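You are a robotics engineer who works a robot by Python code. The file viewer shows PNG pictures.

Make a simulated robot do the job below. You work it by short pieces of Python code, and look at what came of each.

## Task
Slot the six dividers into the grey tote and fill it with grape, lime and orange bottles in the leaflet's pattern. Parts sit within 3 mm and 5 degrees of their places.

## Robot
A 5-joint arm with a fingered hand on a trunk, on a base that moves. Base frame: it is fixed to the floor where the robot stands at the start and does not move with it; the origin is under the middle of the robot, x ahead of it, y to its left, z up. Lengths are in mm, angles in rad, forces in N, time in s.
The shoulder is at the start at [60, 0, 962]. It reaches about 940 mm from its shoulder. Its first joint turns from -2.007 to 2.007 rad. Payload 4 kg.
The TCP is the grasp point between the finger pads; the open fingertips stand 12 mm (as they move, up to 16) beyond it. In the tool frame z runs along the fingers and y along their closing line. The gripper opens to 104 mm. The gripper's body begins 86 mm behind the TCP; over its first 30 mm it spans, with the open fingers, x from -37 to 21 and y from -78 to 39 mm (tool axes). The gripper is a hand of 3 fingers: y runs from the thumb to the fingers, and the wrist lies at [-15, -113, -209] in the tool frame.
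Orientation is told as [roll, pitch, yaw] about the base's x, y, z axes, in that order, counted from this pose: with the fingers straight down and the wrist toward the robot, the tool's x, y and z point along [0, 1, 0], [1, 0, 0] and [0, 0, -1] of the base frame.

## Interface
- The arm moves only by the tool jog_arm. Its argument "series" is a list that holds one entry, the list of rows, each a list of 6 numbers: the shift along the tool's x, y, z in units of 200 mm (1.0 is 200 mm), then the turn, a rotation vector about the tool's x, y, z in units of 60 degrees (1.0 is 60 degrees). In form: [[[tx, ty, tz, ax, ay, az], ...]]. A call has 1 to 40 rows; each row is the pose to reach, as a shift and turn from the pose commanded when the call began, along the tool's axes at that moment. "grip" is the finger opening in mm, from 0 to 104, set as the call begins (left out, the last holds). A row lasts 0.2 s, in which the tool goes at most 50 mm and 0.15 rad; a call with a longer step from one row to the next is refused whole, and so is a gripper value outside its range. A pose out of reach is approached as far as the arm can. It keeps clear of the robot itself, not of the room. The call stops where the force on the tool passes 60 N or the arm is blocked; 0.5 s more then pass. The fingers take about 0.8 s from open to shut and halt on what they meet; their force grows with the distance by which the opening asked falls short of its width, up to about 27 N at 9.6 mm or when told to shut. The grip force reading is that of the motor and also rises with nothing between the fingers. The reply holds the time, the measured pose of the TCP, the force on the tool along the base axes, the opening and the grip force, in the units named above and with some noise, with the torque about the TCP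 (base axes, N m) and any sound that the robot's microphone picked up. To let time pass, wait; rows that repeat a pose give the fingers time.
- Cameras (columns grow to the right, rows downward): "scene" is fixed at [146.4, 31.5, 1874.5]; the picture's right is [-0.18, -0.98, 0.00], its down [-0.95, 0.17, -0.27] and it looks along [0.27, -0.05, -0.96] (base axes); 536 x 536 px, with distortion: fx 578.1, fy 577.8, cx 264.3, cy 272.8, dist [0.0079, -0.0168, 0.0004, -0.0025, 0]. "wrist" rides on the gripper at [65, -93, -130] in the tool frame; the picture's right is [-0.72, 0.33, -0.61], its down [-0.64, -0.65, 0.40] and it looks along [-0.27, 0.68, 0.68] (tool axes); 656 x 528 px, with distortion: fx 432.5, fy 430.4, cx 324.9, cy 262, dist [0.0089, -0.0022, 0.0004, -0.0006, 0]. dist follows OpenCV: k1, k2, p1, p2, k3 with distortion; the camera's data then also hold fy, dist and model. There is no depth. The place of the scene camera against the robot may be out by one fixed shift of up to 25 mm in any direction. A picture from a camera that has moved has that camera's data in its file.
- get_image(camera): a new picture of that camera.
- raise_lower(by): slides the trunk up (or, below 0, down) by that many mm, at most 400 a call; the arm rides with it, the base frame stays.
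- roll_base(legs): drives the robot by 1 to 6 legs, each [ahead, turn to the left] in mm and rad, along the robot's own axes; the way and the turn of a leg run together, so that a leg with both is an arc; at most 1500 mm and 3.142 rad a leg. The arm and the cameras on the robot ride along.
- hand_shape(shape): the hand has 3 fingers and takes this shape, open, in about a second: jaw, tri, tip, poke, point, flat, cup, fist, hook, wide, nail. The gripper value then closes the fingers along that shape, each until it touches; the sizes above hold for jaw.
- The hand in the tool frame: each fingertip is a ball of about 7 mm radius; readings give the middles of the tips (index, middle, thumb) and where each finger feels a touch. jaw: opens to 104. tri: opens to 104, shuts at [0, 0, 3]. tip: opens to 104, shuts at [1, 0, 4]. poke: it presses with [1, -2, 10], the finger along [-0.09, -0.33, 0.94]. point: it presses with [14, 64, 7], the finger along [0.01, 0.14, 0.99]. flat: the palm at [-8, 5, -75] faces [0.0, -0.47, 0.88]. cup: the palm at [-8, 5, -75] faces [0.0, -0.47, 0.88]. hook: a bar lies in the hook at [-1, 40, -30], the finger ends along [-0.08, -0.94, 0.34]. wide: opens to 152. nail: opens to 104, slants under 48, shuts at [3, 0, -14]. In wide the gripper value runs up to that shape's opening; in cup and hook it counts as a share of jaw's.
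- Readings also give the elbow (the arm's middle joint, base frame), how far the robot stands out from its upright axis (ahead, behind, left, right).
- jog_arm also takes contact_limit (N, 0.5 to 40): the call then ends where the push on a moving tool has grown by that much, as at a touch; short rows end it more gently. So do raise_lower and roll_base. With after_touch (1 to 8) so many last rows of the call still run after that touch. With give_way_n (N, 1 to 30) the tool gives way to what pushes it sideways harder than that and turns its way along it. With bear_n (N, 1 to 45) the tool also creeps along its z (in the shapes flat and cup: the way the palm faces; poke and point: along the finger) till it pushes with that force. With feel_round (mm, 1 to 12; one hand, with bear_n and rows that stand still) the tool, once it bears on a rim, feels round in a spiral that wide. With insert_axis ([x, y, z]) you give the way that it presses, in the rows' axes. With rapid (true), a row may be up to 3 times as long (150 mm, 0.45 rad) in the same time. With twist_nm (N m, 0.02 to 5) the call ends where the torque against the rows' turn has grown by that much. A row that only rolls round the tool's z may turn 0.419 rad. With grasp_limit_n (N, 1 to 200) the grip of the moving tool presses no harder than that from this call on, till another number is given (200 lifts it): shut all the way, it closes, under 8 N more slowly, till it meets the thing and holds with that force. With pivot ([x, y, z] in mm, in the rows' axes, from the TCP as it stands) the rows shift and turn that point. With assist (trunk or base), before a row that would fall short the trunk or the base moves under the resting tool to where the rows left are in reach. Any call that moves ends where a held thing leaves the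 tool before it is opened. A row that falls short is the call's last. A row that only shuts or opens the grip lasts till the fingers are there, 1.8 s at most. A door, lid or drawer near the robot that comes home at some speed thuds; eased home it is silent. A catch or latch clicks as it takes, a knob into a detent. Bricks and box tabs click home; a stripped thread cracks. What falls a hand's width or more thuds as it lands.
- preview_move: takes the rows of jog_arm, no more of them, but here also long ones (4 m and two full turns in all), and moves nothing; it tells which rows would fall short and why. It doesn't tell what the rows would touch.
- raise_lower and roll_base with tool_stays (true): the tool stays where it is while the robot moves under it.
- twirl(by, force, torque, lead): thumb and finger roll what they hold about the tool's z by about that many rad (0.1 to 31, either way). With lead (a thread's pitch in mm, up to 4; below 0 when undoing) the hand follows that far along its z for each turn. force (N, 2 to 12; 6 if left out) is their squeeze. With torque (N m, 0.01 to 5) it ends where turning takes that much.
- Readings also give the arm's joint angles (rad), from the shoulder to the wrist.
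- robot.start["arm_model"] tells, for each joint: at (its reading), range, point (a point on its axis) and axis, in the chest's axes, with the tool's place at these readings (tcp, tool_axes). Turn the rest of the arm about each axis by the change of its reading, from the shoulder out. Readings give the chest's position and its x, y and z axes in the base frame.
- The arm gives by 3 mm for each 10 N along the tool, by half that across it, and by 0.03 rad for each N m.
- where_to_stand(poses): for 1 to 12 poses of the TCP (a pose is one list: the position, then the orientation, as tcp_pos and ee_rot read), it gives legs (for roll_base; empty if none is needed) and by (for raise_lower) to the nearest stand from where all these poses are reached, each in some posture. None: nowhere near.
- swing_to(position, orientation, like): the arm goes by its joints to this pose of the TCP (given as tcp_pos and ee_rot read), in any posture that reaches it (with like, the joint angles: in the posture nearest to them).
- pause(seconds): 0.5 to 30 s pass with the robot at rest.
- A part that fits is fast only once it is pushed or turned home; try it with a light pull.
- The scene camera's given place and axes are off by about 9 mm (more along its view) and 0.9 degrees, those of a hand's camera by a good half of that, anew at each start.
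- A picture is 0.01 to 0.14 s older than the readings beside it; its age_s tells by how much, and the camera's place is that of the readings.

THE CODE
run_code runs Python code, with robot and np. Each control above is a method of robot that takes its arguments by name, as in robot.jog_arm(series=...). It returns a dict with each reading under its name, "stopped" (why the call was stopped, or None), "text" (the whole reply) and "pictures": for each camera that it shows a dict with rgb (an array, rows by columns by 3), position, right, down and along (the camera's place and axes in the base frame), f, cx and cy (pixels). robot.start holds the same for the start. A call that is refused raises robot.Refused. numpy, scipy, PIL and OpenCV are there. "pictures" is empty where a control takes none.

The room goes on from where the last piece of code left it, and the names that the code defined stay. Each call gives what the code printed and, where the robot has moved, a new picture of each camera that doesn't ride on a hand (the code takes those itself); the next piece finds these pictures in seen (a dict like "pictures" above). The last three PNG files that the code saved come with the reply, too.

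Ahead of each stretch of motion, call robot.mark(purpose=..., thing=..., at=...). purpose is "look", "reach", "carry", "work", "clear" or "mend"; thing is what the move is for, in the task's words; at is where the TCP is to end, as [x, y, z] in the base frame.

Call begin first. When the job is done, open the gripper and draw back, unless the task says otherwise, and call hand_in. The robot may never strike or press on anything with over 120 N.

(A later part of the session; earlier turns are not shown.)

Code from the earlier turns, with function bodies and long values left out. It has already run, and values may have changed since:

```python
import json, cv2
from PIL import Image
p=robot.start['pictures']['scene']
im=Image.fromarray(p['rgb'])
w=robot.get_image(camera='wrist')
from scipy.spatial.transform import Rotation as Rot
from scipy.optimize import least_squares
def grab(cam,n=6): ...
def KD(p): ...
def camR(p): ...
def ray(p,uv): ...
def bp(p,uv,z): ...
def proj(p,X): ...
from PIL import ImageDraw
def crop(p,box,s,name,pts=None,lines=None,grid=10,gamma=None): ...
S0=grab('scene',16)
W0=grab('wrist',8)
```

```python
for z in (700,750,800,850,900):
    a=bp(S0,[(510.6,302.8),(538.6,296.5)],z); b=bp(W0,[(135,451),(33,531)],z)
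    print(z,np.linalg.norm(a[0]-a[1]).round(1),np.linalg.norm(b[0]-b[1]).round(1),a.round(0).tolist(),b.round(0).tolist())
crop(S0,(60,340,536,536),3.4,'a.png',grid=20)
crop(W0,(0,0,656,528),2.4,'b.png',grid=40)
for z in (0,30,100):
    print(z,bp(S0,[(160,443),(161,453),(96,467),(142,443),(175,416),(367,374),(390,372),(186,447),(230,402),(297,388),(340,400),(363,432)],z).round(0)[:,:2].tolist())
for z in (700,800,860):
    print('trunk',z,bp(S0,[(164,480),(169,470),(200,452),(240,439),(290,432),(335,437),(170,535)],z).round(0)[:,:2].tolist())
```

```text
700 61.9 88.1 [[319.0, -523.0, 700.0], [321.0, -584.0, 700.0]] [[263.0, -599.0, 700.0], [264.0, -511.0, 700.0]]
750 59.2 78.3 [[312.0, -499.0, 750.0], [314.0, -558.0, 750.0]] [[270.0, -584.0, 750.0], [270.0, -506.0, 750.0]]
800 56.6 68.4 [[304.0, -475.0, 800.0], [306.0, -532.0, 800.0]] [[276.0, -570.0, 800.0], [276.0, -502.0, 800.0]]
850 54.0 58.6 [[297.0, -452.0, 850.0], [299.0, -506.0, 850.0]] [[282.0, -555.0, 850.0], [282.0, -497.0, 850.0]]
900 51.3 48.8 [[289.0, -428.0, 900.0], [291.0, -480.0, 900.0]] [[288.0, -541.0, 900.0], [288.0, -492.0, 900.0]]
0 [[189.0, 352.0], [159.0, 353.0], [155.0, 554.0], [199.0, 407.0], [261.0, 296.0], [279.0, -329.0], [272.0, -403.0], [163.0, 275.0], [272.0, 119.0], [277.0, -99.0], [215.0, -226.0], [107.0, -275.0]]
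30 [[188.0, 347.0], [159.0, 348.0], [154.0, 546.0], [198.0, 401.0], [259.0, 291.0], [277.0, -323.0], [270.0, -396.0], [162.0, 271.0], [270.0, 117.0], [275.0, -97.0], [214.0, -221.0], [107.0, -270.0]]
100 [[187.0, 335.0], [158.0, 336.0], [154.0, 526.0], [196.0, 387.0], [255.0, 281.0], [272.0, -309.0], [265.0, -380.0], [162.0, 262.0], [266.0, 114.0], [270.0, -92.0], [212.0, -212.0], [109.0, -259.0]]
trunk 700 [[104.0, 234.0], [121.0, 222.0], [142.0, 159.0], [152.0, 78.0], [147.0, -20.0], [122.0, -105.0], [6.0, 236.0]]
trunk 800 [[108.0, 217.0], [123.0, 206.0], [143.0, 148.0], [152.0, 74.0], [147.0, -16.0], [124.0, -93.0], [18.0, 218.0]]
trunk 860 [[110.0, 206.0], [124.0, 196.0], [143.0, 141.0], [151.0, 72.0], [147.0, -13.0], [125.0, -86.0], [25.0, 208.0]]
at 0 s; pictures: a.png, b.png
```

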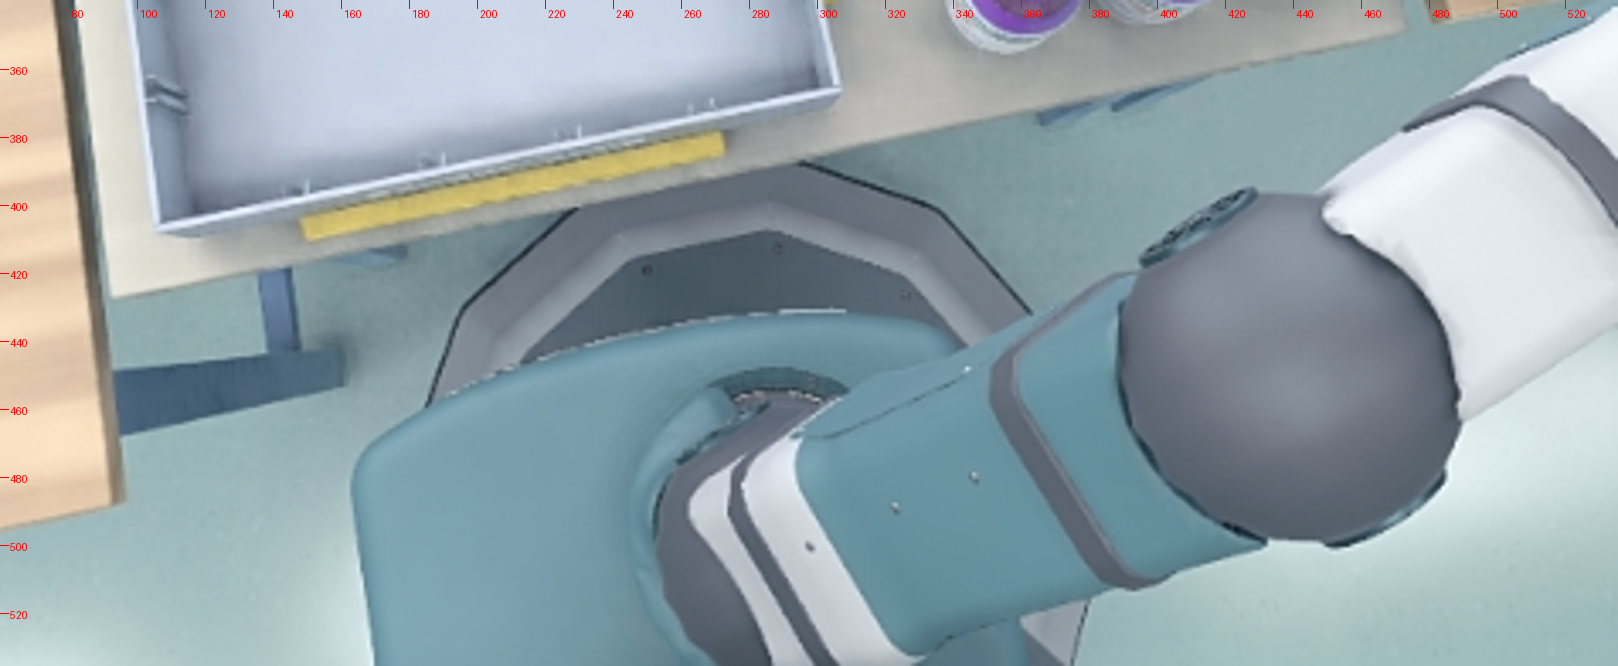

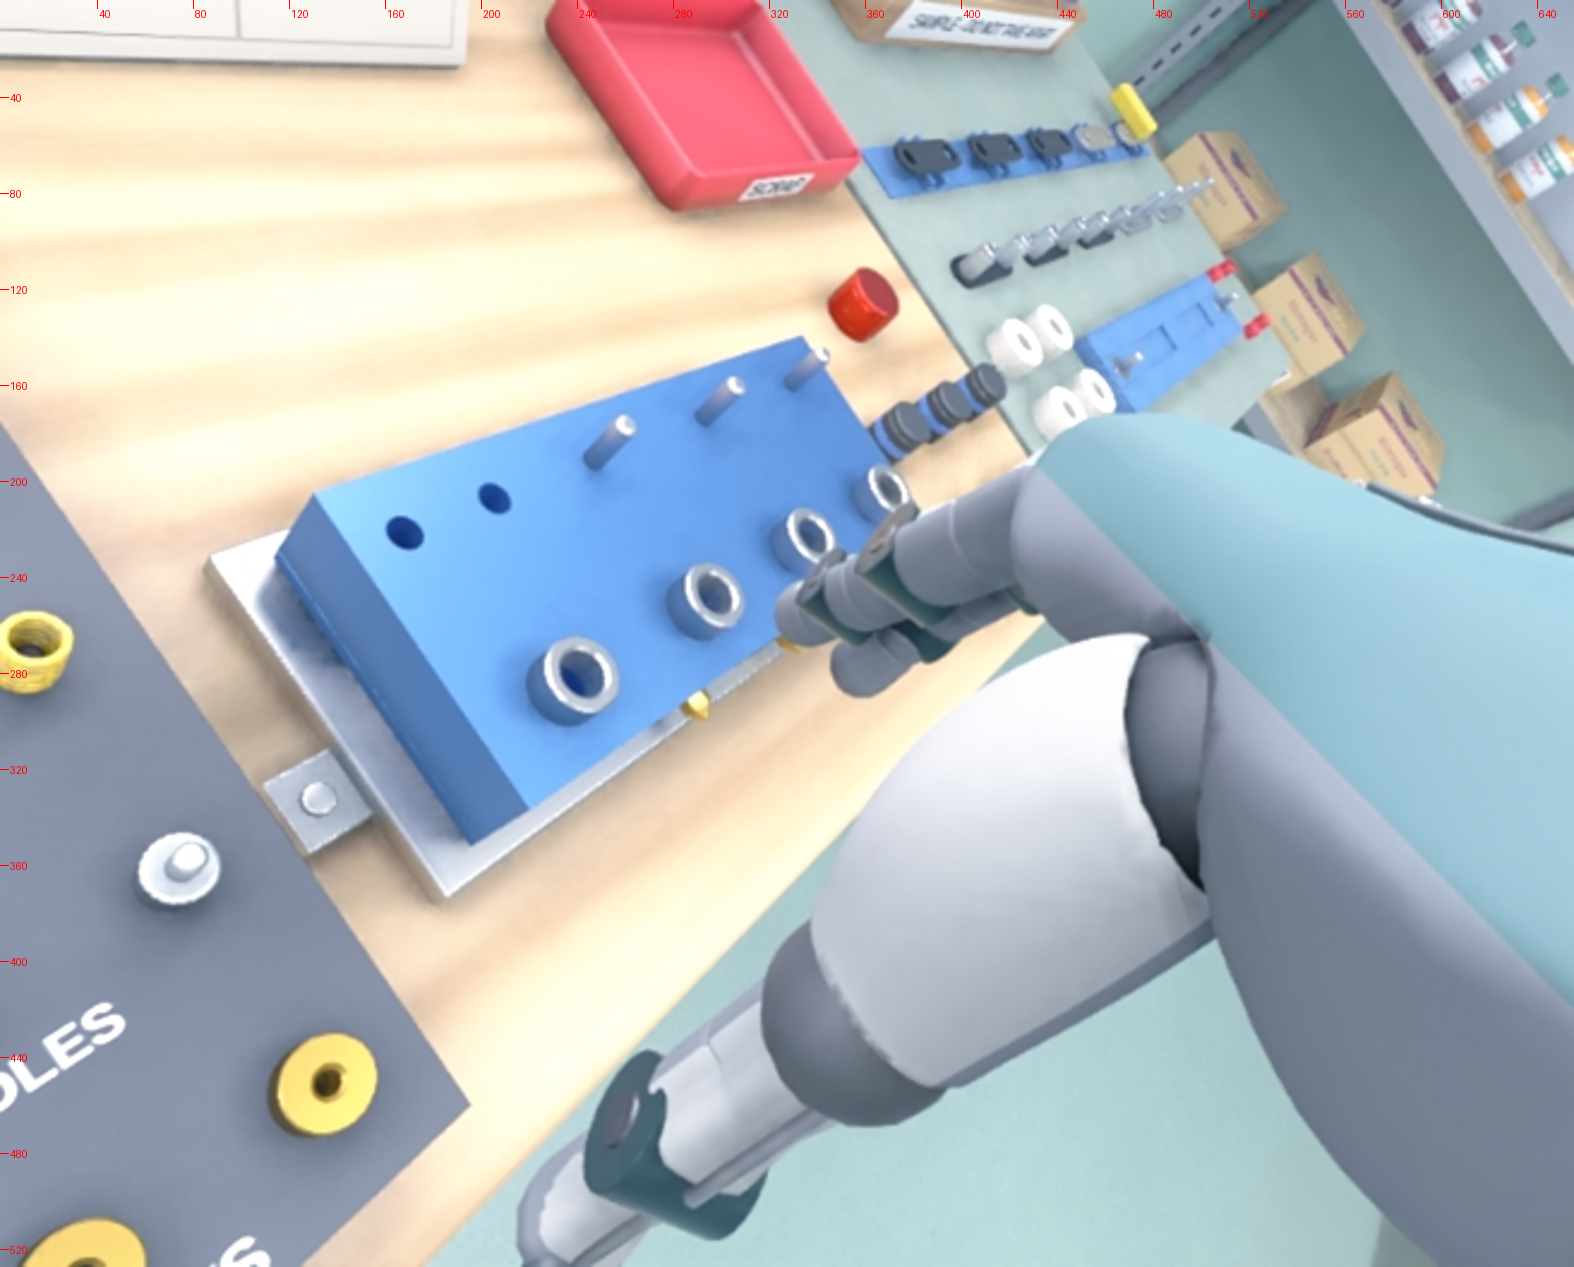

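```python
import time
R0=np.array([[0,1,0],[1,0,0],[0,0,-1.]]).T
AM=robot.start['arm_model']
Rt0=np.array(AM['tool_axes']).T; u,s,vt=np.linalg.svd(Rt0); Rt0=u@vt
A_T=Rt0.T@np.array(AM['axis'][6]); A_T/=np.linalg.norm(A_T)
W_T=Rt0.T@(np.array(AM['point'][5])-np.array(AM['tcp']))
RM=Rt0.T@camR(W0)   # camera axes in tool
PM=Rt0.T@(W0['position']-(np.array(AM['tcp'])+[0,0,962.0]))
print(A_T,W_T,PM); print(RM.T.round(4).tolist())
L1=np.linalg.norm(np.array(AM['point'][3])-AM['point'][1]); L2=np.linalg.norm(np.array(AM['point'][5])-AM['point'][3]); print(L1,L2)
def Rz(a): return Rot.from_rotvec([0,0,a]).as_matrix()
def Ry(a): return Rot.from_rotvec([0,a,0]).as_matrix()
def Rx(a): return Rot.from_rotvec([a,0,0]).as_matrix()
def rv(R): return Rot.from_matrix(R).as_rotvec()
def e2R(e): return Rz(e[2])@Ry(e[1])@Rx(e[0])@R0
def R2e(R): return Rot.from_matrix(R@R0.T).as_euler('xyz')
A0=R0@np.array([0,A_T[1],A_T[2]]); A0/=np.linalg.norm(A0)
def Rloc(pitch,roll): return Ry(pitch)@Rot.from_rotvec(A0*roll).as_matrix()@R0
def feas(P,pitch,roll,sh):
    Rl=Rloc(pitch,roll); d=(-Rl@W_T)[1]
    v=np.array(P[:2])-np.array(sh[:2]); az=np.arctan2(v[1],v[0])-np.arcsin(d/np.linalg.norm(v))
    return Rz(az)@Rl,az
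def fitpr(P,R,sh,Wm=np.eye(3),x0=(0,0)):
    r=least_squares(lambda x:Wm@rv(feas(P,x[0],x[1],sh)[0]@R.T),x0)
    return r.x,rv(feas(P,*r.x,sh)[0]@R.T)
def joints(P,R,sh,head):
    w=np.array(P)+R@W_T-np.array(sh); az=np.arctan2(w[1],w[0]); r=np.hypot(w[0],w[1]); D=np.linalg.norm(w)
    c=(D*D-L1*L1-L2*L2)/(2*L1*L2)
    if abs(c)>1: return dict(D=D,q1=head-az,ok=False)
    q4=np.arccos(c); el=np.arctan2(w[2],r); up=el+np.arctan2(L2*np.sin(q4),L1+L2*np.cos(q4))
    a=Rz(-az)@R@A_T; ae=np.arctan2(a[2],a[0])
    elbow=np.array(sh)+Rz(az)@[L1*np.cos(up),0,L1*np.sin(up)]
    return dict(D=round(D),q1=round(head-az,3),q2=round(np.pi/2-up+Q2O,3),q4=round(q4+Q4O,3),q6=round((up-q4)-ae+Q6O,3),off=round(a[1],4),elbow=elbow.round(),wrist=(w+sh).round())
Q2O=Q4O=Q6O=0
j=joints(np.array(AM['tcp']),Rt0,[60,0,0],0); print(j,AM['at'])
Q2O=AM['at'][1]-j['q2']; Q4O=AM['at'][3]-j['q4']; Q6O=AM['at'][5]-j['q6']; print(Q2O,Q4O,Q6O)
def pose_from(p):
    R=camR(p)@RM.T; return p['position']-R@PM,R
def now():
    return pose_from(robot.get_image(camera='wrist')['pictures']['wrist'])
def camat(P,R):
    p={k:W0[k] for k in('f','fy','cx','cy','dist')}; M=R@RM
    p.update(position=np.array(P)+R@PM,right=M[:,0],down=M[:,1],along=M[:,2]); return p
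LAST=robot.start
def shoulder(r=None):
    r=r or LAST
    return np.array(r['chest position'])+60*np.array(r['chest axes'][0])
print(now(),fitpr(*now(),shoulder()))
zt=910
pts={'tote':bp(S0,[(91,290),(282,253),(307,367),(106,407)],zt),'rack':bp(S0,[(88,264),(275,229),(60,220),(286,179)],zt),'caps':bp(S0,[(314,120),(401,102),(366,327),(462,305)],1000)}
for k,v in pts.items(): print(k,v.round().tolist())
sh=np.array([60,0,1092.])
for P,pi in [((330,-230,1130),0.25),((330,-30,1100),0.3),((300,60,1080),0.3),((300,150,1080),0.35),((200,300,1100),0.3)]:
    R,az=feas(P,pi,0,sh); c=camat(P,R); print(P,pi,c['position'].round(),joints(P,R,sh,0))
    for k,v in pts.items(): print('   ',k,proj(c,v).round().tolist())
```

```text
[0.  0.6 0.8] [ -15.11 -113.46 -209.18] [  65.82  -93.67 -129.7 ]
[[-0.7202, 0.3251, -0.6129], [-0.6396, -0.6535, 0.4049], [-0.2689, 0.6836, 0.6786]]
341.35862373755845 356.6238634752307
{'D': 576, 'q1': np.float64(1.218), 'q2': np.float64(0.473), 'q4': np.float64(1.202), 'q6': np.float64(0.821), 'off': np.float64(-0.0), 'elbow': array([ 114., -146.,  304.]), 'wrist': array([ 236., -479.,  267.])} [1.21841, 0.36303, 0.0, 1.41703, 0.0, 0.71558, -0.01501]
-0.10996999999999996 0.21503000000000005 -0.10541999999999996
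(array([ 288.9, -580. , 1019.6]), array([[ 0.93,  0.36, -0.01],
       [ 0.36, -0.93, -0.  ],
       [-0.01,  0.  , -1.  ]])) (array([-0.  , -0.01]), array([ 0., -0.,  0.]))
tote [[440.0, 280.0, 910.0], [446.0, -55.0, 910.0], [244.0, -58.0, 910.0], [240.0, 275.0, 910.0]]
rack [[487.0, 280.0, 910.0], [493.0, -51.0, 910.0], [578.0, 321.0, 910.0], [584.0, -89.0, 910.0]]
caps [[642.0, -146.0, 1000.0], [649.0, -300.0, 1000.0], [278.0, -151.0, 1000.0], [285.0, -306.0, 1000.0]]
(330, -230, 1130) 0.25 [ 332. -142. 1279.] {'D': 400, 'q1': np.float64(0.748), 'q2': np.float64(-0.268), 'q4': np.float64(2.137), 'q6': np.float64(0.877), 'off': np.float64(0.0), 'elbow': array([  21.,   37., 1429.]), 'wrist': array([ 277., -201., 1361.])}
    tote [[2668.0, 299.0], [-112.0, 225.0], [-116.0, 570.0], [34632.0, -11810.0]]
    rack [[1455.0, 374.0], [-118.0, 158.0], [5263.0, 1389.0], [-43.0, 48.0]]
    caps [[43.0, -95.0], [259.0, -28.0], [80.0, 485.0], [328.0, 408.0]]
(330, -30, 1100) 0.3 [ 290.   43. 1252.] {'D': 330, 'q1': np.float64(0.166), 'q2': np.float64(-0.48), 'q4': np.float64(2.373), 'q6': np.float64(0.902), 'off': np.float64(0.0), 'elbow': array([ -62.,   20., 1410.]), 'wrist': array([ 282.,  -37., 1333.])}
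    tote [[-160.0, -26.0], [289.0, 245.0], [178.0, 483.0], [-515.0, 242.0]]
    rack [[-102.0, -68.0], [305.0, 203.0], [-70.0, -179.0], [368.0, 155.0]]
    caps [[485.0, 107.0], [580.0, 191.0], [367.0, 510.0], [524.0, 564.0]]
(300, 60, 1080) 0.3 [ 238.  115. 1232.] {'D': 299, 'q1': np.float64(-0.184), 'q2': np.float64(-0.55), 'q4': np.float64(2.474), 'q6': np.float64(0.872), 'off': np.float64(0.0), 'elbow': array([ -83.,  -27., 1401.]), 'wrist': array([ 257.,   37., 1313.])}
    tote [[155.0, 26.0], [406.0, 330.0], [260.0, 530.0], [-128.0, 154.0]]
    rack [[200.0, 6.0], [428.0, 295.0], [244.0, -63.0], [488.0, 267.0]]
    caps [[615.0, 258.0], [687.0, 362.0], [450.0, 627.0], [583.0, 756.0]]
(300, 150, 1080) 0.35 [ 230.  187. 1234.] {'D': 334, 'q1': np.float64(-0.505), 'q2': np.float64(-0.386), 'q4': np.float64(2.361), 'q6': np.float64(0.871), 'off': np.float64(0.0), 'elbow': array([ -21.,  -45., 1420.]), 'wrist': array([ 277.,  120., 1315.])}
    tote [[304.0, 139.0], [450.0, 478.0], [258.0, 657.0], [55.0, 209.0]]
    rack [[346.0, 128.0], [480.0, 446.0], [399.0, 74.0], [546.0, 430.0]]
    caps [[686.0, 469.0], [745.0, 608.0], [431.0, 863.0], [538.0, 1081.0]]
(200, 300, 1100) 0.3 [ 118.  285. 1252.] {'D': 373, 'q1': np.float64(-1.089), 'q2': np.float64(-0.286), 'q4': np.float64(2.23), 'q6': np.float64(0.851), 'off': np.float64(0.0), 'elbow': array([  32.,  -53., 1428.]), 'wrist': array([ 192.,  252., 1333.])}
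    tote [[436.0, 404.0], [430.0, 849.0], [163.0, 991.0], [246.0, 391.0]]
    rack [[470.0, 407.0], [472.0, 822.0], [526.0, 376.0], [543.0, 841.0]]
    caps [[701.0, 1017.0], [717.0, 1287.0], [255.0, 1435.0], [364.0, -516.0]]
at 0 s; pictures: none, as the robot has not moved
```

```python
from scipy.interpolate import PchipInterpolator, CubicSpline
LOG=[]; VIEWS={}
def rows_for(poses,P0,Rr0):
    return [list(map(float,np.r_[Rr0.T@(np.array(P)-P0)/200, rv(Rr0.T@R)/np.radians(60)])) for P,R in poses]
def show(r):
    P,R=now()
    print('t',r['time'],'stop',r['stopped'],'P',P.round(1),'rd',r['tcp_pos'],'e',R2e(R).round(4).tolist(),'F',r['force'],'T',r['wrist_torque'],'open',r['opening'],'gf',r['gripper_force'])
    ex=[l for l in r['text'].split('\n') if l.split(':')[0] not in KNOWN]
    if ex: print('   ',ex)
KNOWN=set(l.split(':')[0] for l in robot.start['text'].split('\n'))
def rec(r,q=False):
    global LAST
    LAST=r; P,R=now(); LOG.append((r,P,R))
    if not q: show(r)
    return r
def timed(dense,v=36,w=0.11,ramp=3,ramp_end=None):
    # dense: list of (P,R); resample to rows with a trapezoid speed profile
    Ps=np.array([d[0] for d in dense]); Rs=Rot.from_matrix([d[1] for d in dense])
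    c=np.maximum(np.linalg.norm(np.diff(Ps,axis=0),axis=1)/v,(Rs[1:]*Rs[:-1].inv()).magnitude()/w)+1e-9
    s=np.r_[0,np.cumsum(c)]; S=s[-1]; re=ramp if ramp_end is None else ramp_end
    n=1
    while True:
        k=np.arange(n); sp=np.minimum(1,np.minimum((k+1)/(ramp+1),(n-k)/(re+1)))
        if sp.sum()>=S: break
        n+=1
    t=np.cumsum(sp)/sp.sum()*S
    from scipy.spatial.transform import Slerp
    sl=Slerp(s,Rs); t=np.minimum(t,S)
    return [(np.array([np.interp(x,s,Ps[:,i]) for i in range(3)]),sl(x).as_matrix()) for x in t]
def path_cyl(wps,sh,N=200):
    # wps: (P,pitch,roll); smooth in cylinder coordinates about the shoulder
    X=[]
    for P,pi,ro in wps:
        v=np.array(P[:2])-sh[:2]; X.append([np.arctan2(v[1],v[0]),np.linalg.norm(v),P[2],pi,ro])
    X=np.array(X); X[:,0]=np.unwrap(X[:,0])
    d=np.r_[0,np.cumsum([np.linalg.norm(np.array(wps[i+1][0])-wps[i][0])+100*abs(wps[i+1][1]-wps[i][1])+100*abs(wps[i+1][2]-wps[i][2]) for i in range(len(wps)-1)])]
    Y=PchipInterpolator(d,X)(np.linspace(0,d[-1],N)); out=[]
    for a,r,z,pi,ro in Y:
        P=np.array([sh[0]+r*np.cos(a),sh[1]+r*np.sin(a),z]); out.append((P,feas(P,pi,ro,sh)[0]))
    return out
def here_wp():
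    P,R=now(); x,_=fitpr(P,R,shoulder()); return (P,x[0],x[1])
def run(poses,q=False,**kw):
    P,R=now(); r=robot.jog_arm(series=[rows_for(poses,P,R)],**kw); rec(r,q)
    if not q: print('    rows',len(poses),'err',(LOG[-1][1]-poses[-1][0]).round(1),np.degrees(rv(LOG[-1][2]@poses[-1][1].T)).round(2))
    return r
def prev(poses):
    P,R=now(); return robot.preview_move(series=[rows_for(poses,P,R)])['text']
robot.mark(purpose='reach',thing='long divider',at=[490,115,1000])
rec(robot.raise_lower(by=200))
sh=shoulder(); print(sh)
ps=timed(path_cyl([here_wp(),((410,-250,1130),0.3,0)],sh))
print(joints(*ps[-1],sh,0)); tx=prev(ps); print(tx)
```

```text
t 2.9 stop None P [ 288.8 -580.2 1218.3] rd [289.0, -580.6, 1218.7] e [-0.0115, 0.0001, -1.2046] F [-0.7, -0.3, -0.7] T [-0.04, 0.0, 0.01] open 103.8 gf 0.0
[  60.3   -0.1 1161.7]
{'D': 433, 'q1': np.float64(0.656), 'q2': np.float64(0.046), 'q4': np.float64(2.019), 'q6': np.float64(0.73), 'off': np.float64(0.0), 'elbow': array([ 102.,  -32., 1499.]), 'wrist': array([ 364., -234., 1363.])}
every row is in reach
fingertips at the last pose, as now bent (base frame): [[458.0, -279.0, 1112.0], [448.0, -292.0, 1111.0], [366.0, -215.0, 1147.0]]
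at 3 s; pictures: scene
```

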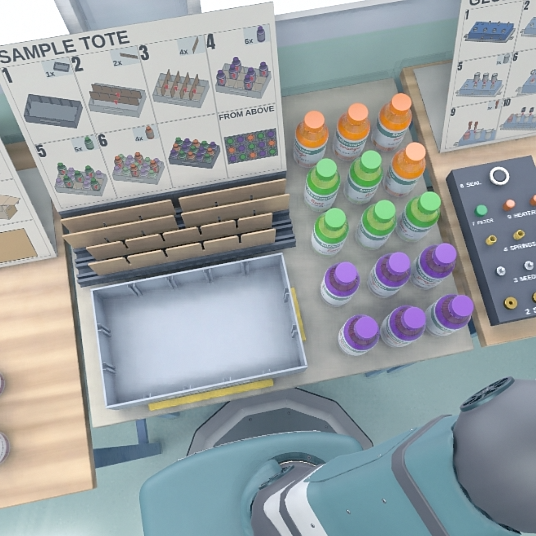

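```python
VIEWS['w1']=grab('wrist',4)
run(ps,grip=16)
VIEWS['w2']=grab('wrist',6); print(LAST['fingertips'],LAST['joint angles'],LAST['chest position'])
crop(VIEWS['w2'],(0,0,656,528),2.4,'a.png',grid=40)
crop(VIEWS['w1'],(0,0,656,528),1.5,'b.png',grid=40)
```

```text
t 6.1 stop None P [ 409.9 -250.9 1131.8] rd [408.9, -250.9, 1131.6] e [0.0019, 0.2955, -0.6548] F [0.2, 0.2, -0.3] T [-0.01, 0.0, 0.02] open 15.8 gf 0.0
    ["joints allow a turn about the tool's z of: [0.0, 0.0]"]
    rows 14 err [-0.1 -0.9  1.8] [-0.08 -0.27  0.02]
[[5.6, 15.1, 3.7], [-10.4, 15.3, 4.6], [0.2, -16.8, 3.6]] [0.658, 0.044, 0.0, 2.018, 0.0, 0.728, 0.0] [0.3, 0.1, 1161.7]
at 6 s; pictures: scene, a.png, b.png
```

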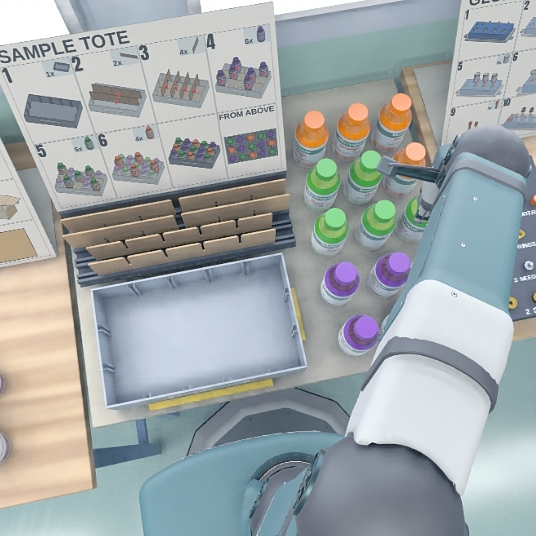

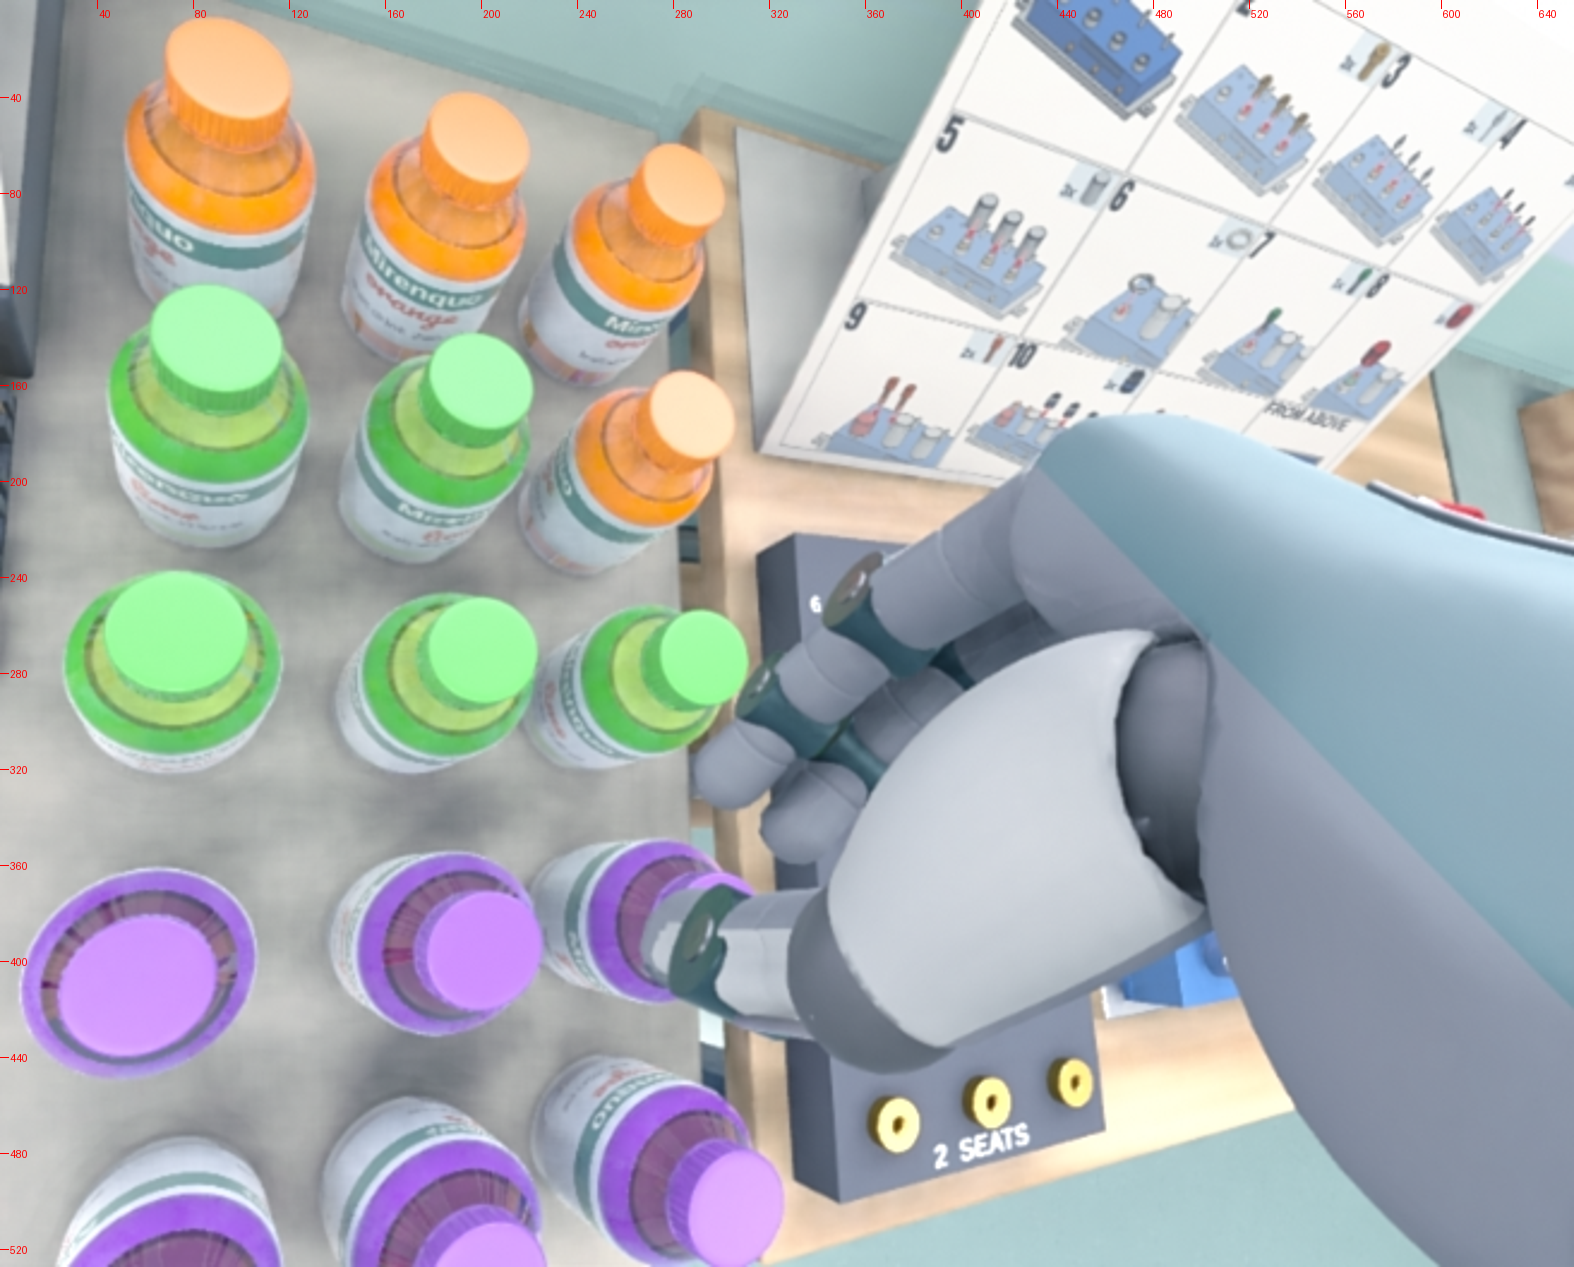

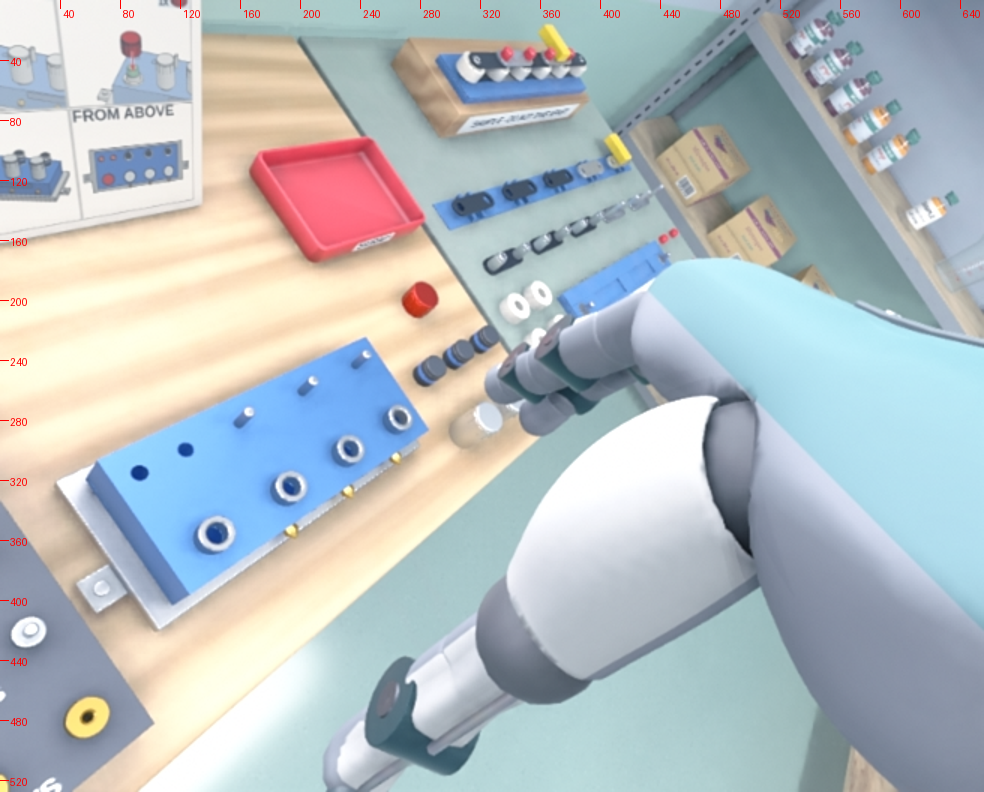

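```python
def tri(obs):
    A=np.zeros((3,3)); b=np.zeros(3); rs=[]
    for p,uv in obs:
        d=ray(p,uv)[0]; M=np.eye(3)-np.outer(d,d); A+=M; b+=M@p['position']; rs.append((M,p['position']))
    X=np.linalg.solve(A,b); return X,[round(float(np.linalg.norm(M@(X-c))),1) for M,c in rs]
w2=VIEWS['w2']
for s,w in [((944,360),(229,68)),((1204,305),(680,186)),((1005,653),(177,630)),((1292,603),(703,658)),((1038,817),(138,985)),((1388,915),(735,1207))]:
    print(tri([(S0,np.array(s)/3-.5),(w2,np.array(w)/2.4-.5)]))
print('table corner',tri([(S0,(394.5,78)),(w2,(272,54))]))
zt=900
pts={'tote':bp(S0,[(91,290),(282,253),(307,367),(106,407)],zt),'rack':bp(S0,[(88,264),(275,229),(60,220),(286,179)],zt)}
for P,pi in [((400,-40,1130),0.3),((400,0,1150),0.35),((380,60,1150),0.35),((380,100,1150),0.45),((350,150,1150),0.45),((330,200,1130),0.45),((330,200,1130),0.2)]:
    R,az=feas(P,pi,0,sh); c=camat(P,R); j=joints(P,R,sh,0); print(P,pi,c['position'].round(),j['q2'],j['q4'])
    for k,v in pts.items(): print('   ',k,proj(c,v).round().tolist())
```

```text
(array([ 703.45, -167.58,  893.38]), [0.1, 0.1])
(array([ 709.48, -345.12,  894.94]), [5.6, 5.6])
(array([ 485.08, -159.64,  926.57]), [5.3, 5.3])
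(array([ 465.3 , -304.41,  995.5 ]), [0.6, 0.6])
(array([ 382.22, -155.31,  941.07]), [5.1, 5.1])
(array([ 293.51, -326.  ,  955.09]), [2.4, 2.4])
table corner (array([ 857.37, -400.58,  745.4 ]), [3.5, 3.5])
(400, -40, 1130) 0.3 [ 360.   33. 1282.] -0.209 2.282
    tote [[-239.0, 67.0], [233.0, 311.0], [105.0, 567.0], [-618.0, 370.0]]
    rack [[-176.0, 20.0], [252.0, 266.0], [-138.0, -97.0], [320.0, 211.0]]
(400, 0, 1150) 0.35 [ 359.   68. 1304.] -0.206 2.213
    tote [[-88.0, 85.0], [272.0, 331.0], [136.0, 551.0], [-391.0, 313.0]]
    rack [[-36.0, 47.0], [293.0, 290.0], [4.0, -52.0], [361.0, 244.0]]
(380, 60, 1150) 0.35 [ 328.  119. 1304.] -0.25 2.252
    tote [[64.0, 106.0], [324.0, 371.0], [172.0, 568.0], [-209.0, 267.0]]
    rack [[110.0, 79.0], [348.0, 335.0], [157.0, 1.0], [415.0, 301.0]]
(380, 100, 1150) 0.45 [ 336.  157. 1308.] -0.151 2.156
    tote [[147.0, 116.0], [356.0, 396.0], [192.0, 564.0], [-99.0, 247.0]]
    rack [[191.0, 93.0], [384.0, 364.0], [243.0, 18.0], [454.0, 337.0]]
(350, 150, 1150) 0.45 [ 297.  198. 1308.] -0.177 2.18
    tote [[238.0, 154.0], [384.0, 446.0], [208.0, 591.0], [9.0, 243.0]]
    rack [[280.0, 138.0], [415.0, 418.0], [335.0, 77.0], [483.0, 401.0]]
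(330, 200, 1130) 0.45 [ 270.  239. 1288.] -0.127 2.192
    tote [[303.0, 203.0], [404.0, 521.0], [207.0, 658.0], [74.0, 264.0]]
    rack [[344.0, 192.0], [438.0, 495.0], [404.0, 139.0], [508.0, 486.0]]
(330, 200, 1130) 0.2 [ 238.  218. 1276.] -0.293 2.372
    tote [[257.0, 253.0], [386.0, 587.0], [172.0, 810.0], [12.0, 323.0]]
    rack [[296.0, 242.0], [416.0, 551.0], [346.0, 194.0], [482.0, 532.0]]
at 6 s; pictures: none, as the robot has not moved
```

```python
run(timed(path_cyl([here_wp(),((410,-30,1115),0.35,0)],sh)))
VIEWS['w3']=grab('wrist',6)
run(timed(path_cyl([here_wp(),((350,175,1100),0.45,0)],sh)))
VIEWS['w4']=grab('wrist',6)
crop(VIEWS['w3'],(0,0,656,528),2.4,'a.png',grid=40)
crop(VIEWS['w4'],(0,0,656,528),2.4,'b.png',grid=40)
```

```text
t 8.7 stop None P [ 411.9  -28.9 1115.3] rd [412.5, -28.0, 1115.6] e [0.0025, 0.3519, -0.1297] F [-0.3, -0.6, -0.1] T [-0.02, -0.02, 0.0] open 15.8 gf 0.0
    ["joints allow a turn about the tool's z of: [0.0, 0.0]"]
    rows 10 err [1.9 1.1 0.3] [ 0.15  0.09 -0.12]
t 11.1 stop None P [ 351.3  174.9 1099.9] rd [350.1, 174.1, 1100.6] e [-0.0003, 0.4541, 0.4996] F [1.1, -0.1, 0.2] T [-0.01, 0.01, 0.04] open 15.8 gf 0.1
    ["joints allow a turn about the tool's z of: [0.0, 0.0]"]
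    rows 10 err [ 1.3 -0.1 -0.1] [-0.13  0.2   0.04]
at 11 s; pictures: scene, a.png, b.png
```

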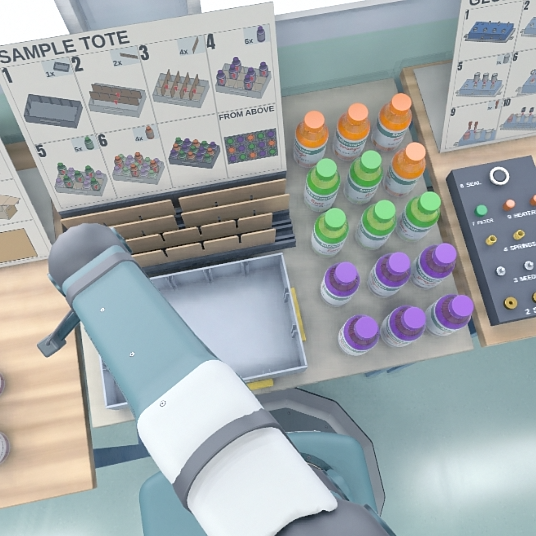

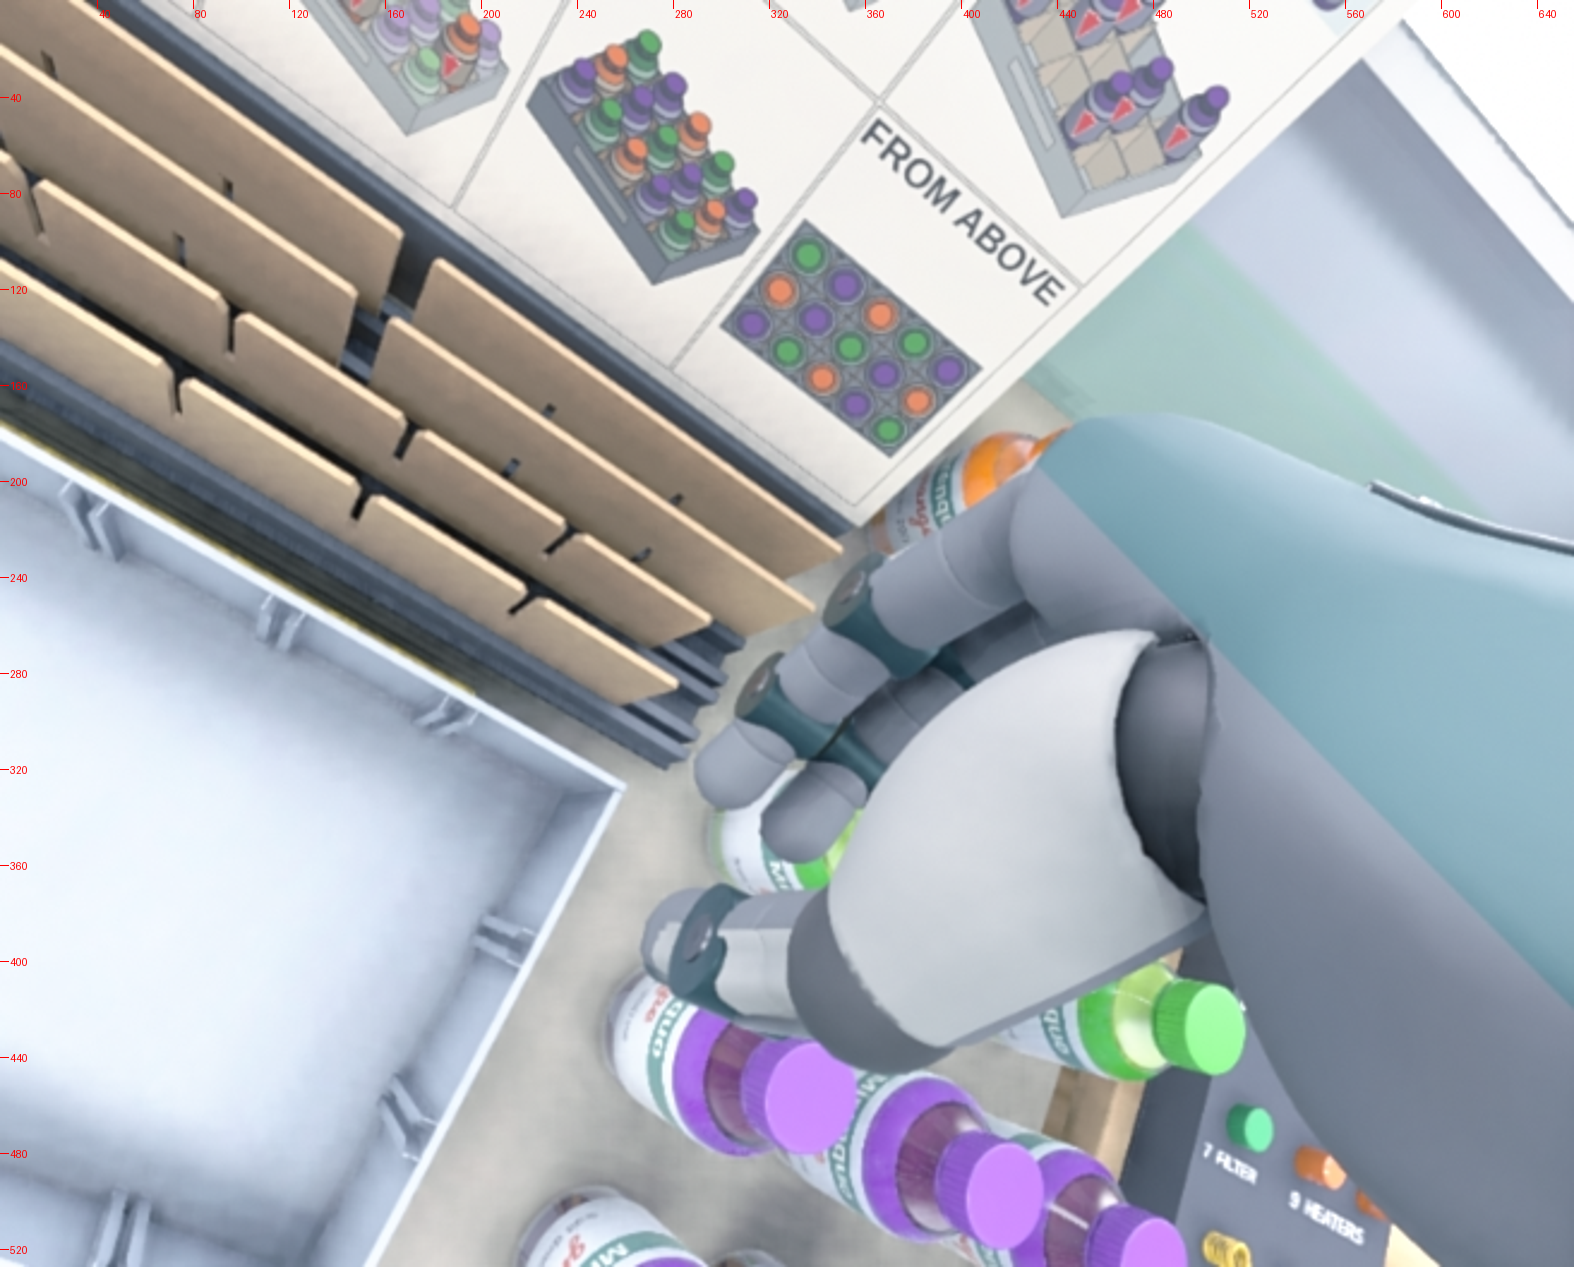

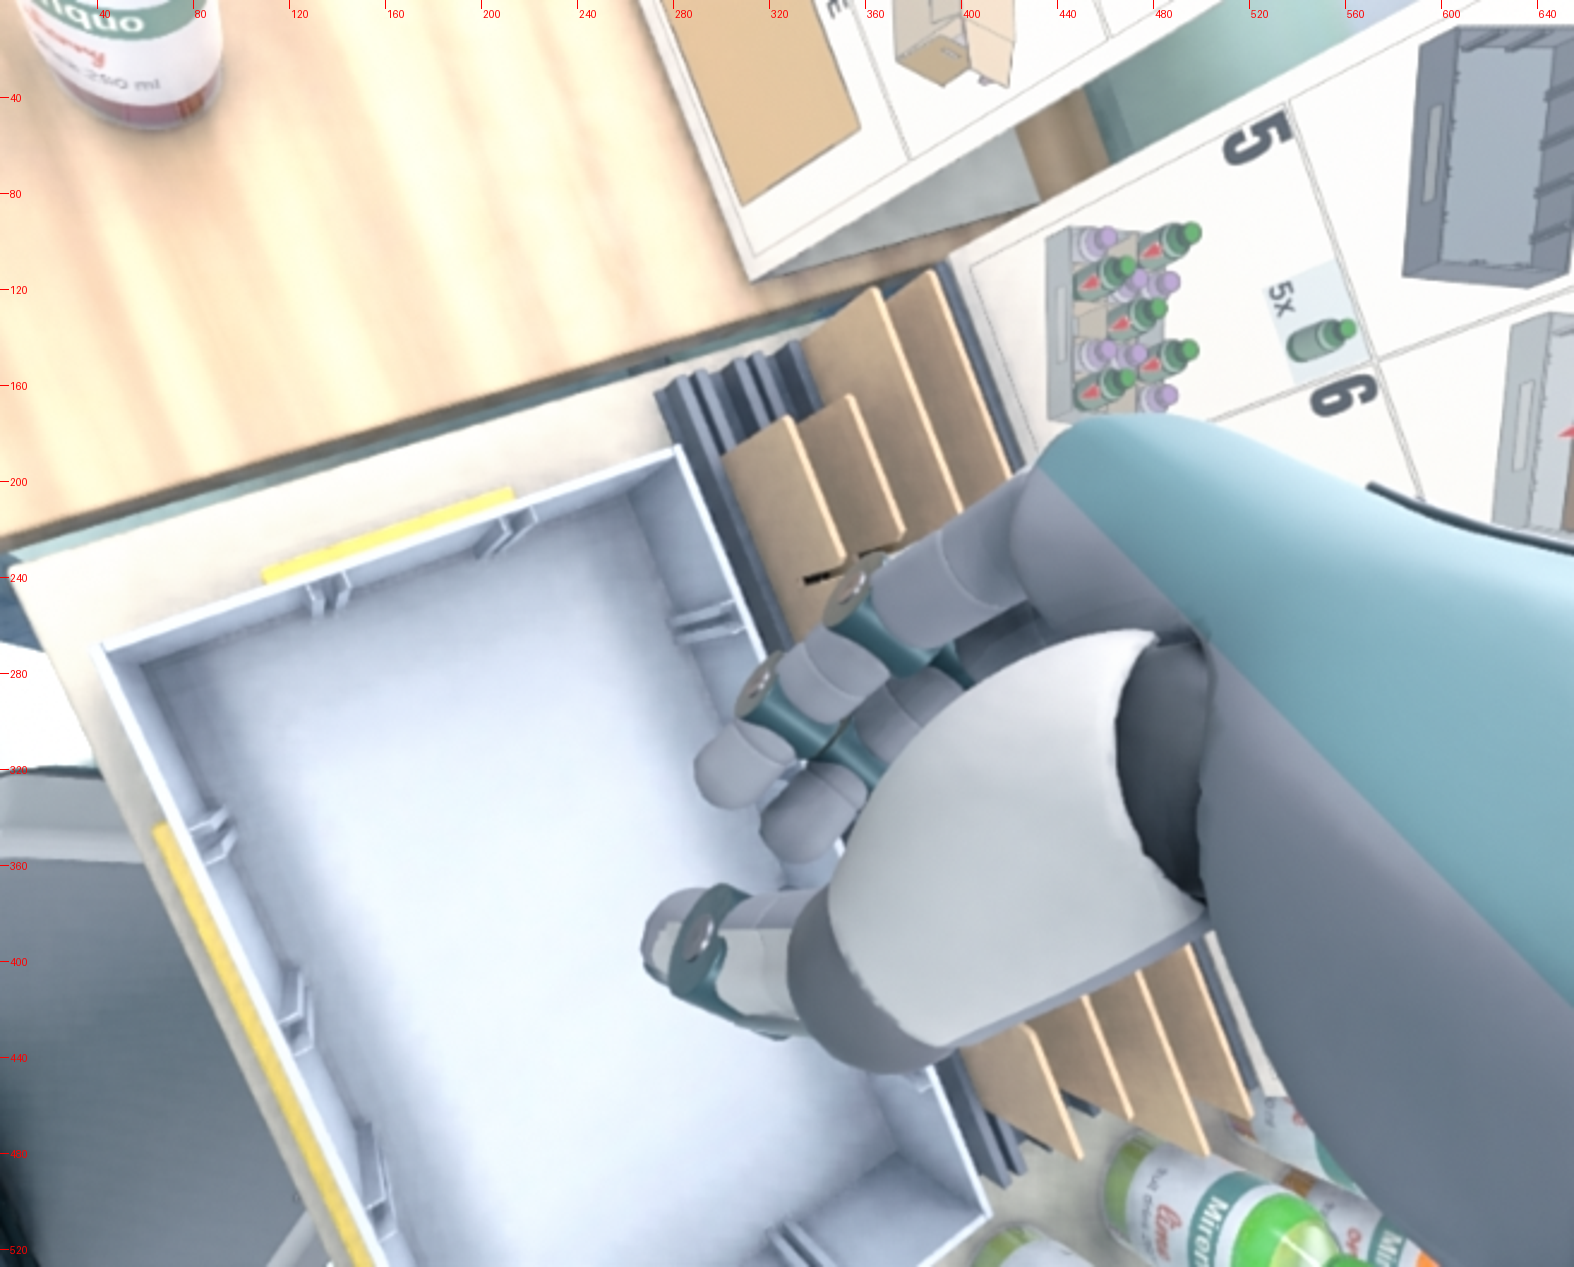

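```python
VIEWS['s0']=S0
w=lambda x,y:np.array([x,y])/2.4-.5
s6=lambda x,y:np.array([x,y])/6-.5+[50,170]
s3=lambda x,y:np.array([x,y])/3-.5
OB={
'tFL':{'s0':s6(249,721),'w4':w(677,449)},'tFR':{'s0':s6(1390,503),'w3':w(621,788),'w4':w(988,1214)},
'tNL':{'s0':s6(339,1422),'w4':w(99,649)},
'L1l':{'s0':s6(229,568),'w4':w(788,417)},'L1r':{'s0':s6(1352,354),'w3':w(677,684),'w4':w(1080,1158)},
'L2l':{'s0':s6(217,468),'w4':w(849,396)},'L2r':{'s0':s6(1332,260),'w3':w(710,618),'w4':w(1131,1118)},
'3Ll':{'s0':s6(75,400),'w4':w(875,288)},'3Lr':{'s0':s6(742,272),'w3':w(355,293)},
'3Rl':{'s0':s6(788,263),'w3':w(391,319)},'3Rr':{'s0':s6(1437,147),'w3':w(814,607),'w4':w(1207,1154)},
'4Ll':{'s0':s6(64,302),'w4':w(931,271)},'4Lr':{'s0':s6(726,180),'w3':w(401,234)},
'4Rl':{'s0':s6(773,173),'w3':w(438,260)},'4Rr':{'s0':s6(1414,57),'w3':w(841,548),'w4':w(1251,1116)},
'tabNL':{'s0':s6(257,1547),'w4':w(8,565)},'tabFR':{'s0':np.array((394.5,78)),'w2':np.array((272,54.))},
'cP1':{'s0':s3(1038,817),'w2':w(138,985),'w3':w(811,1098)},'cP2':{'s0':s3(1198,787),'w2':w(484,950),'w3':w(1004,1196)},
'cG3':{'s0':s3(1292,603),'w2':w(703,658),'w3':w(1215,1030)},'cO1':{'s0':s3(944,360),'w2':w(229,68)},'cO3':{'s0':s3(1204,305),'w2':w(680,186)},'cP6':{'s0':s3(1388,915),'w2':w(735,1207)},
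}
def corr(p,c):
    q=dict(p); R=camR(p); q['position']=p['position']+R@c[:3]; R=R@Rot.from_rotvec(c[3:6]).as_matrix()
    q.update(right=R[:,0],down=R[:,1],along=R[:,2]); return q
names=list(OB)
X0=np.array([tri([(VIEWS[v],uv) for v,uv in OB[n].items()])[0] for n in names])
def res(x):
    cams={v:corr(VIEWS[v],x[:6] if v[0]=='w' else x[6:12]) for v in VIEWS}
    X=x[12:].reshape(-1,3); r=[x[:3]/3.5,x[3:6]/0.006,x[6:9]/16,x[9:12]/0.011]
    for n,P in zip(names,X):
        for v,uv in OB[n].items(): r.append((proj(cams[v],P)[0]-uv)/0.4)
    return np.concatenate(r)
r=least_squares(res,np.r_[np.zeros(12),X0.ravel()]); x=r.x
print(x[:3],np.degrees(x[3:6]),x[6:9],np.degrees(x[9:12]),'rms',np.sqrt(np.mean(r.fun[12:]**2))*.4)
for n,P,P0 in zip(names,x[12:].reshape(-1,3),X0): print(n,P.round(1),P0.round(1))
CW=x[:6].copy(); CS=x[6:12].copy()
```

```text
[ -3.29 -10.18   2.69] [ 0.51  0.44 -0.03] [12.9 -8.   7.2] [-0.03 -0.29  0.08] rms 0.18131893463547866
tFL [457.3 278.2 878.8] [412.2 256.1 987.6]
tFR [463.7 -65.8 872.7] [445.6 -57.5 905.8]
tNL [252.7 276.9 862.9] [246.2 268.8 902.3]
L1l [498.7 274.5 896.2] [463.1 260.4 963.1]
L1r [508.1 -62.3 885.1] [487.6 -54.6 916.4]
L2l [531.7 275.7 891.3] [499.7 264.3 943.8]
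L2r [538.7 -61.3 886.6] [516.9 -54.3 916.2]
3Ll [558.8 313.6 896.1] [534.8 303.6 929.4]
3Lr [567.2 115.3 885.9] [642.2 142.1 696.7]
3Rl [572.9 102.3 873.4] [670.6 129.7 632.4]
3Rr [ 570.6 -100.2  885.4] [547.4 -91.6 913.7]
4Ll [592.6 315.4 891.5] [570.4 306.8 918.7]
4Lr [598.1 115.8 886.3] [655.  135.  754.2]
4Rl [598.  100.5 887. ] [655.8 116.6 752.7]
4Rr [600.9 -98.8 886.9] [576.8 -90.9 913.6]
tabNL [228.  326.5 782.9] [221.8 318.8 809.6]
tabFR [ 822.5 -378.7  807.9] [ 857.4 -400.6  745.4]
cP1 [ 392.5 -160.3  935.3] [ 380.9 -155.1  952.1]
cP2 [ 392.9 -253.3  935.4] [ 381.1 -243.7  954.8]
cG3 [ 491.  -333.2  937.4] [ 474.7 -320.2  957. ]
cO1 [ 682.8 -167.2  938.5] [ 703.5 -167.6  893.4]
cO3 [ 693.4 -332.9  933.1] [ 709.5 -345.1  894.9]
cP6 [ 302.2 -337.2  938.3] [ 293.5 -326.   955.1]
at 11 s; pictures: none, as the robot has not moved
```

```python
from scipy.ndimage import map_coordinates, gaussian_filter1d
TOOLCAM=camat([0,0,0],np.eye(3))
print('tips nominal',proj(TOOLCAM,LAST['fingertips']).round(1),'corr',proj(corr(TOOLCAM,CW),LAST['fingertips']).round(1))
ang=np.linspace(0,2*np.pi,40)
def ballring(c,X,r):
    d=np.array(X)-c['position']; D=np.linalg.norm(d); d/=D; a=np.cross(d,[0,0,1.]); a/=np.linalg.norm(a); b=np.cross(d,a)
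    return proj(c,np.array(X)+r*(np.outer(np.cos(ang),a)+np.outer(np.sin(ang),b)))
TIPS16=np.mean([l[0]['fingertips'] for l in LOG[1:4]],0); print(TIPS16)
crop(VIEWS['w4'],(250,230,400,440),7,'a.png',lines=[ballring(TOOLCAM,t,7) for t in TIPS16])
# hand mask from the three views with the same finger pose
g=[VIEWS[k]['rgb'].astype(float) for k in('w2','w3','w4')]
HM=np.zeros((528,656),np.uint8)
poly=np.array([(1574,545),(1370,475),(1250,420),(1160,405),(1080,410),(1030,460),(880,545),(845,550),(815,610),(760,650),(728,700),(688,760),(700,805),(750,815),(770,860),(820,875),(700,878),(640,910),(635,970),(700,1025),(800,1050),(880,1085),(960,1055),(1205,950),(1260,1080),(1440,1267),(1574,1267)])/2.4
cv2.fillPoly(HM,[poly.astype(np.int32)],1); HM=cv2.dilate(HM,np.ones((7,7),np.uint8))
```

```text
tips nominal [[317.7 313. ]
 [343.5 335.8]
 [299.4 384.6]] corr [[322.2 342.4]
 [348.2 364.9]
 [304.5 419. ]]
[[  5.6  15.1   3.7]
 [-10.4  15.3   4.6]
 [  0.2 -16.8   3.6]]
at 11 s; pictures: a.png
```

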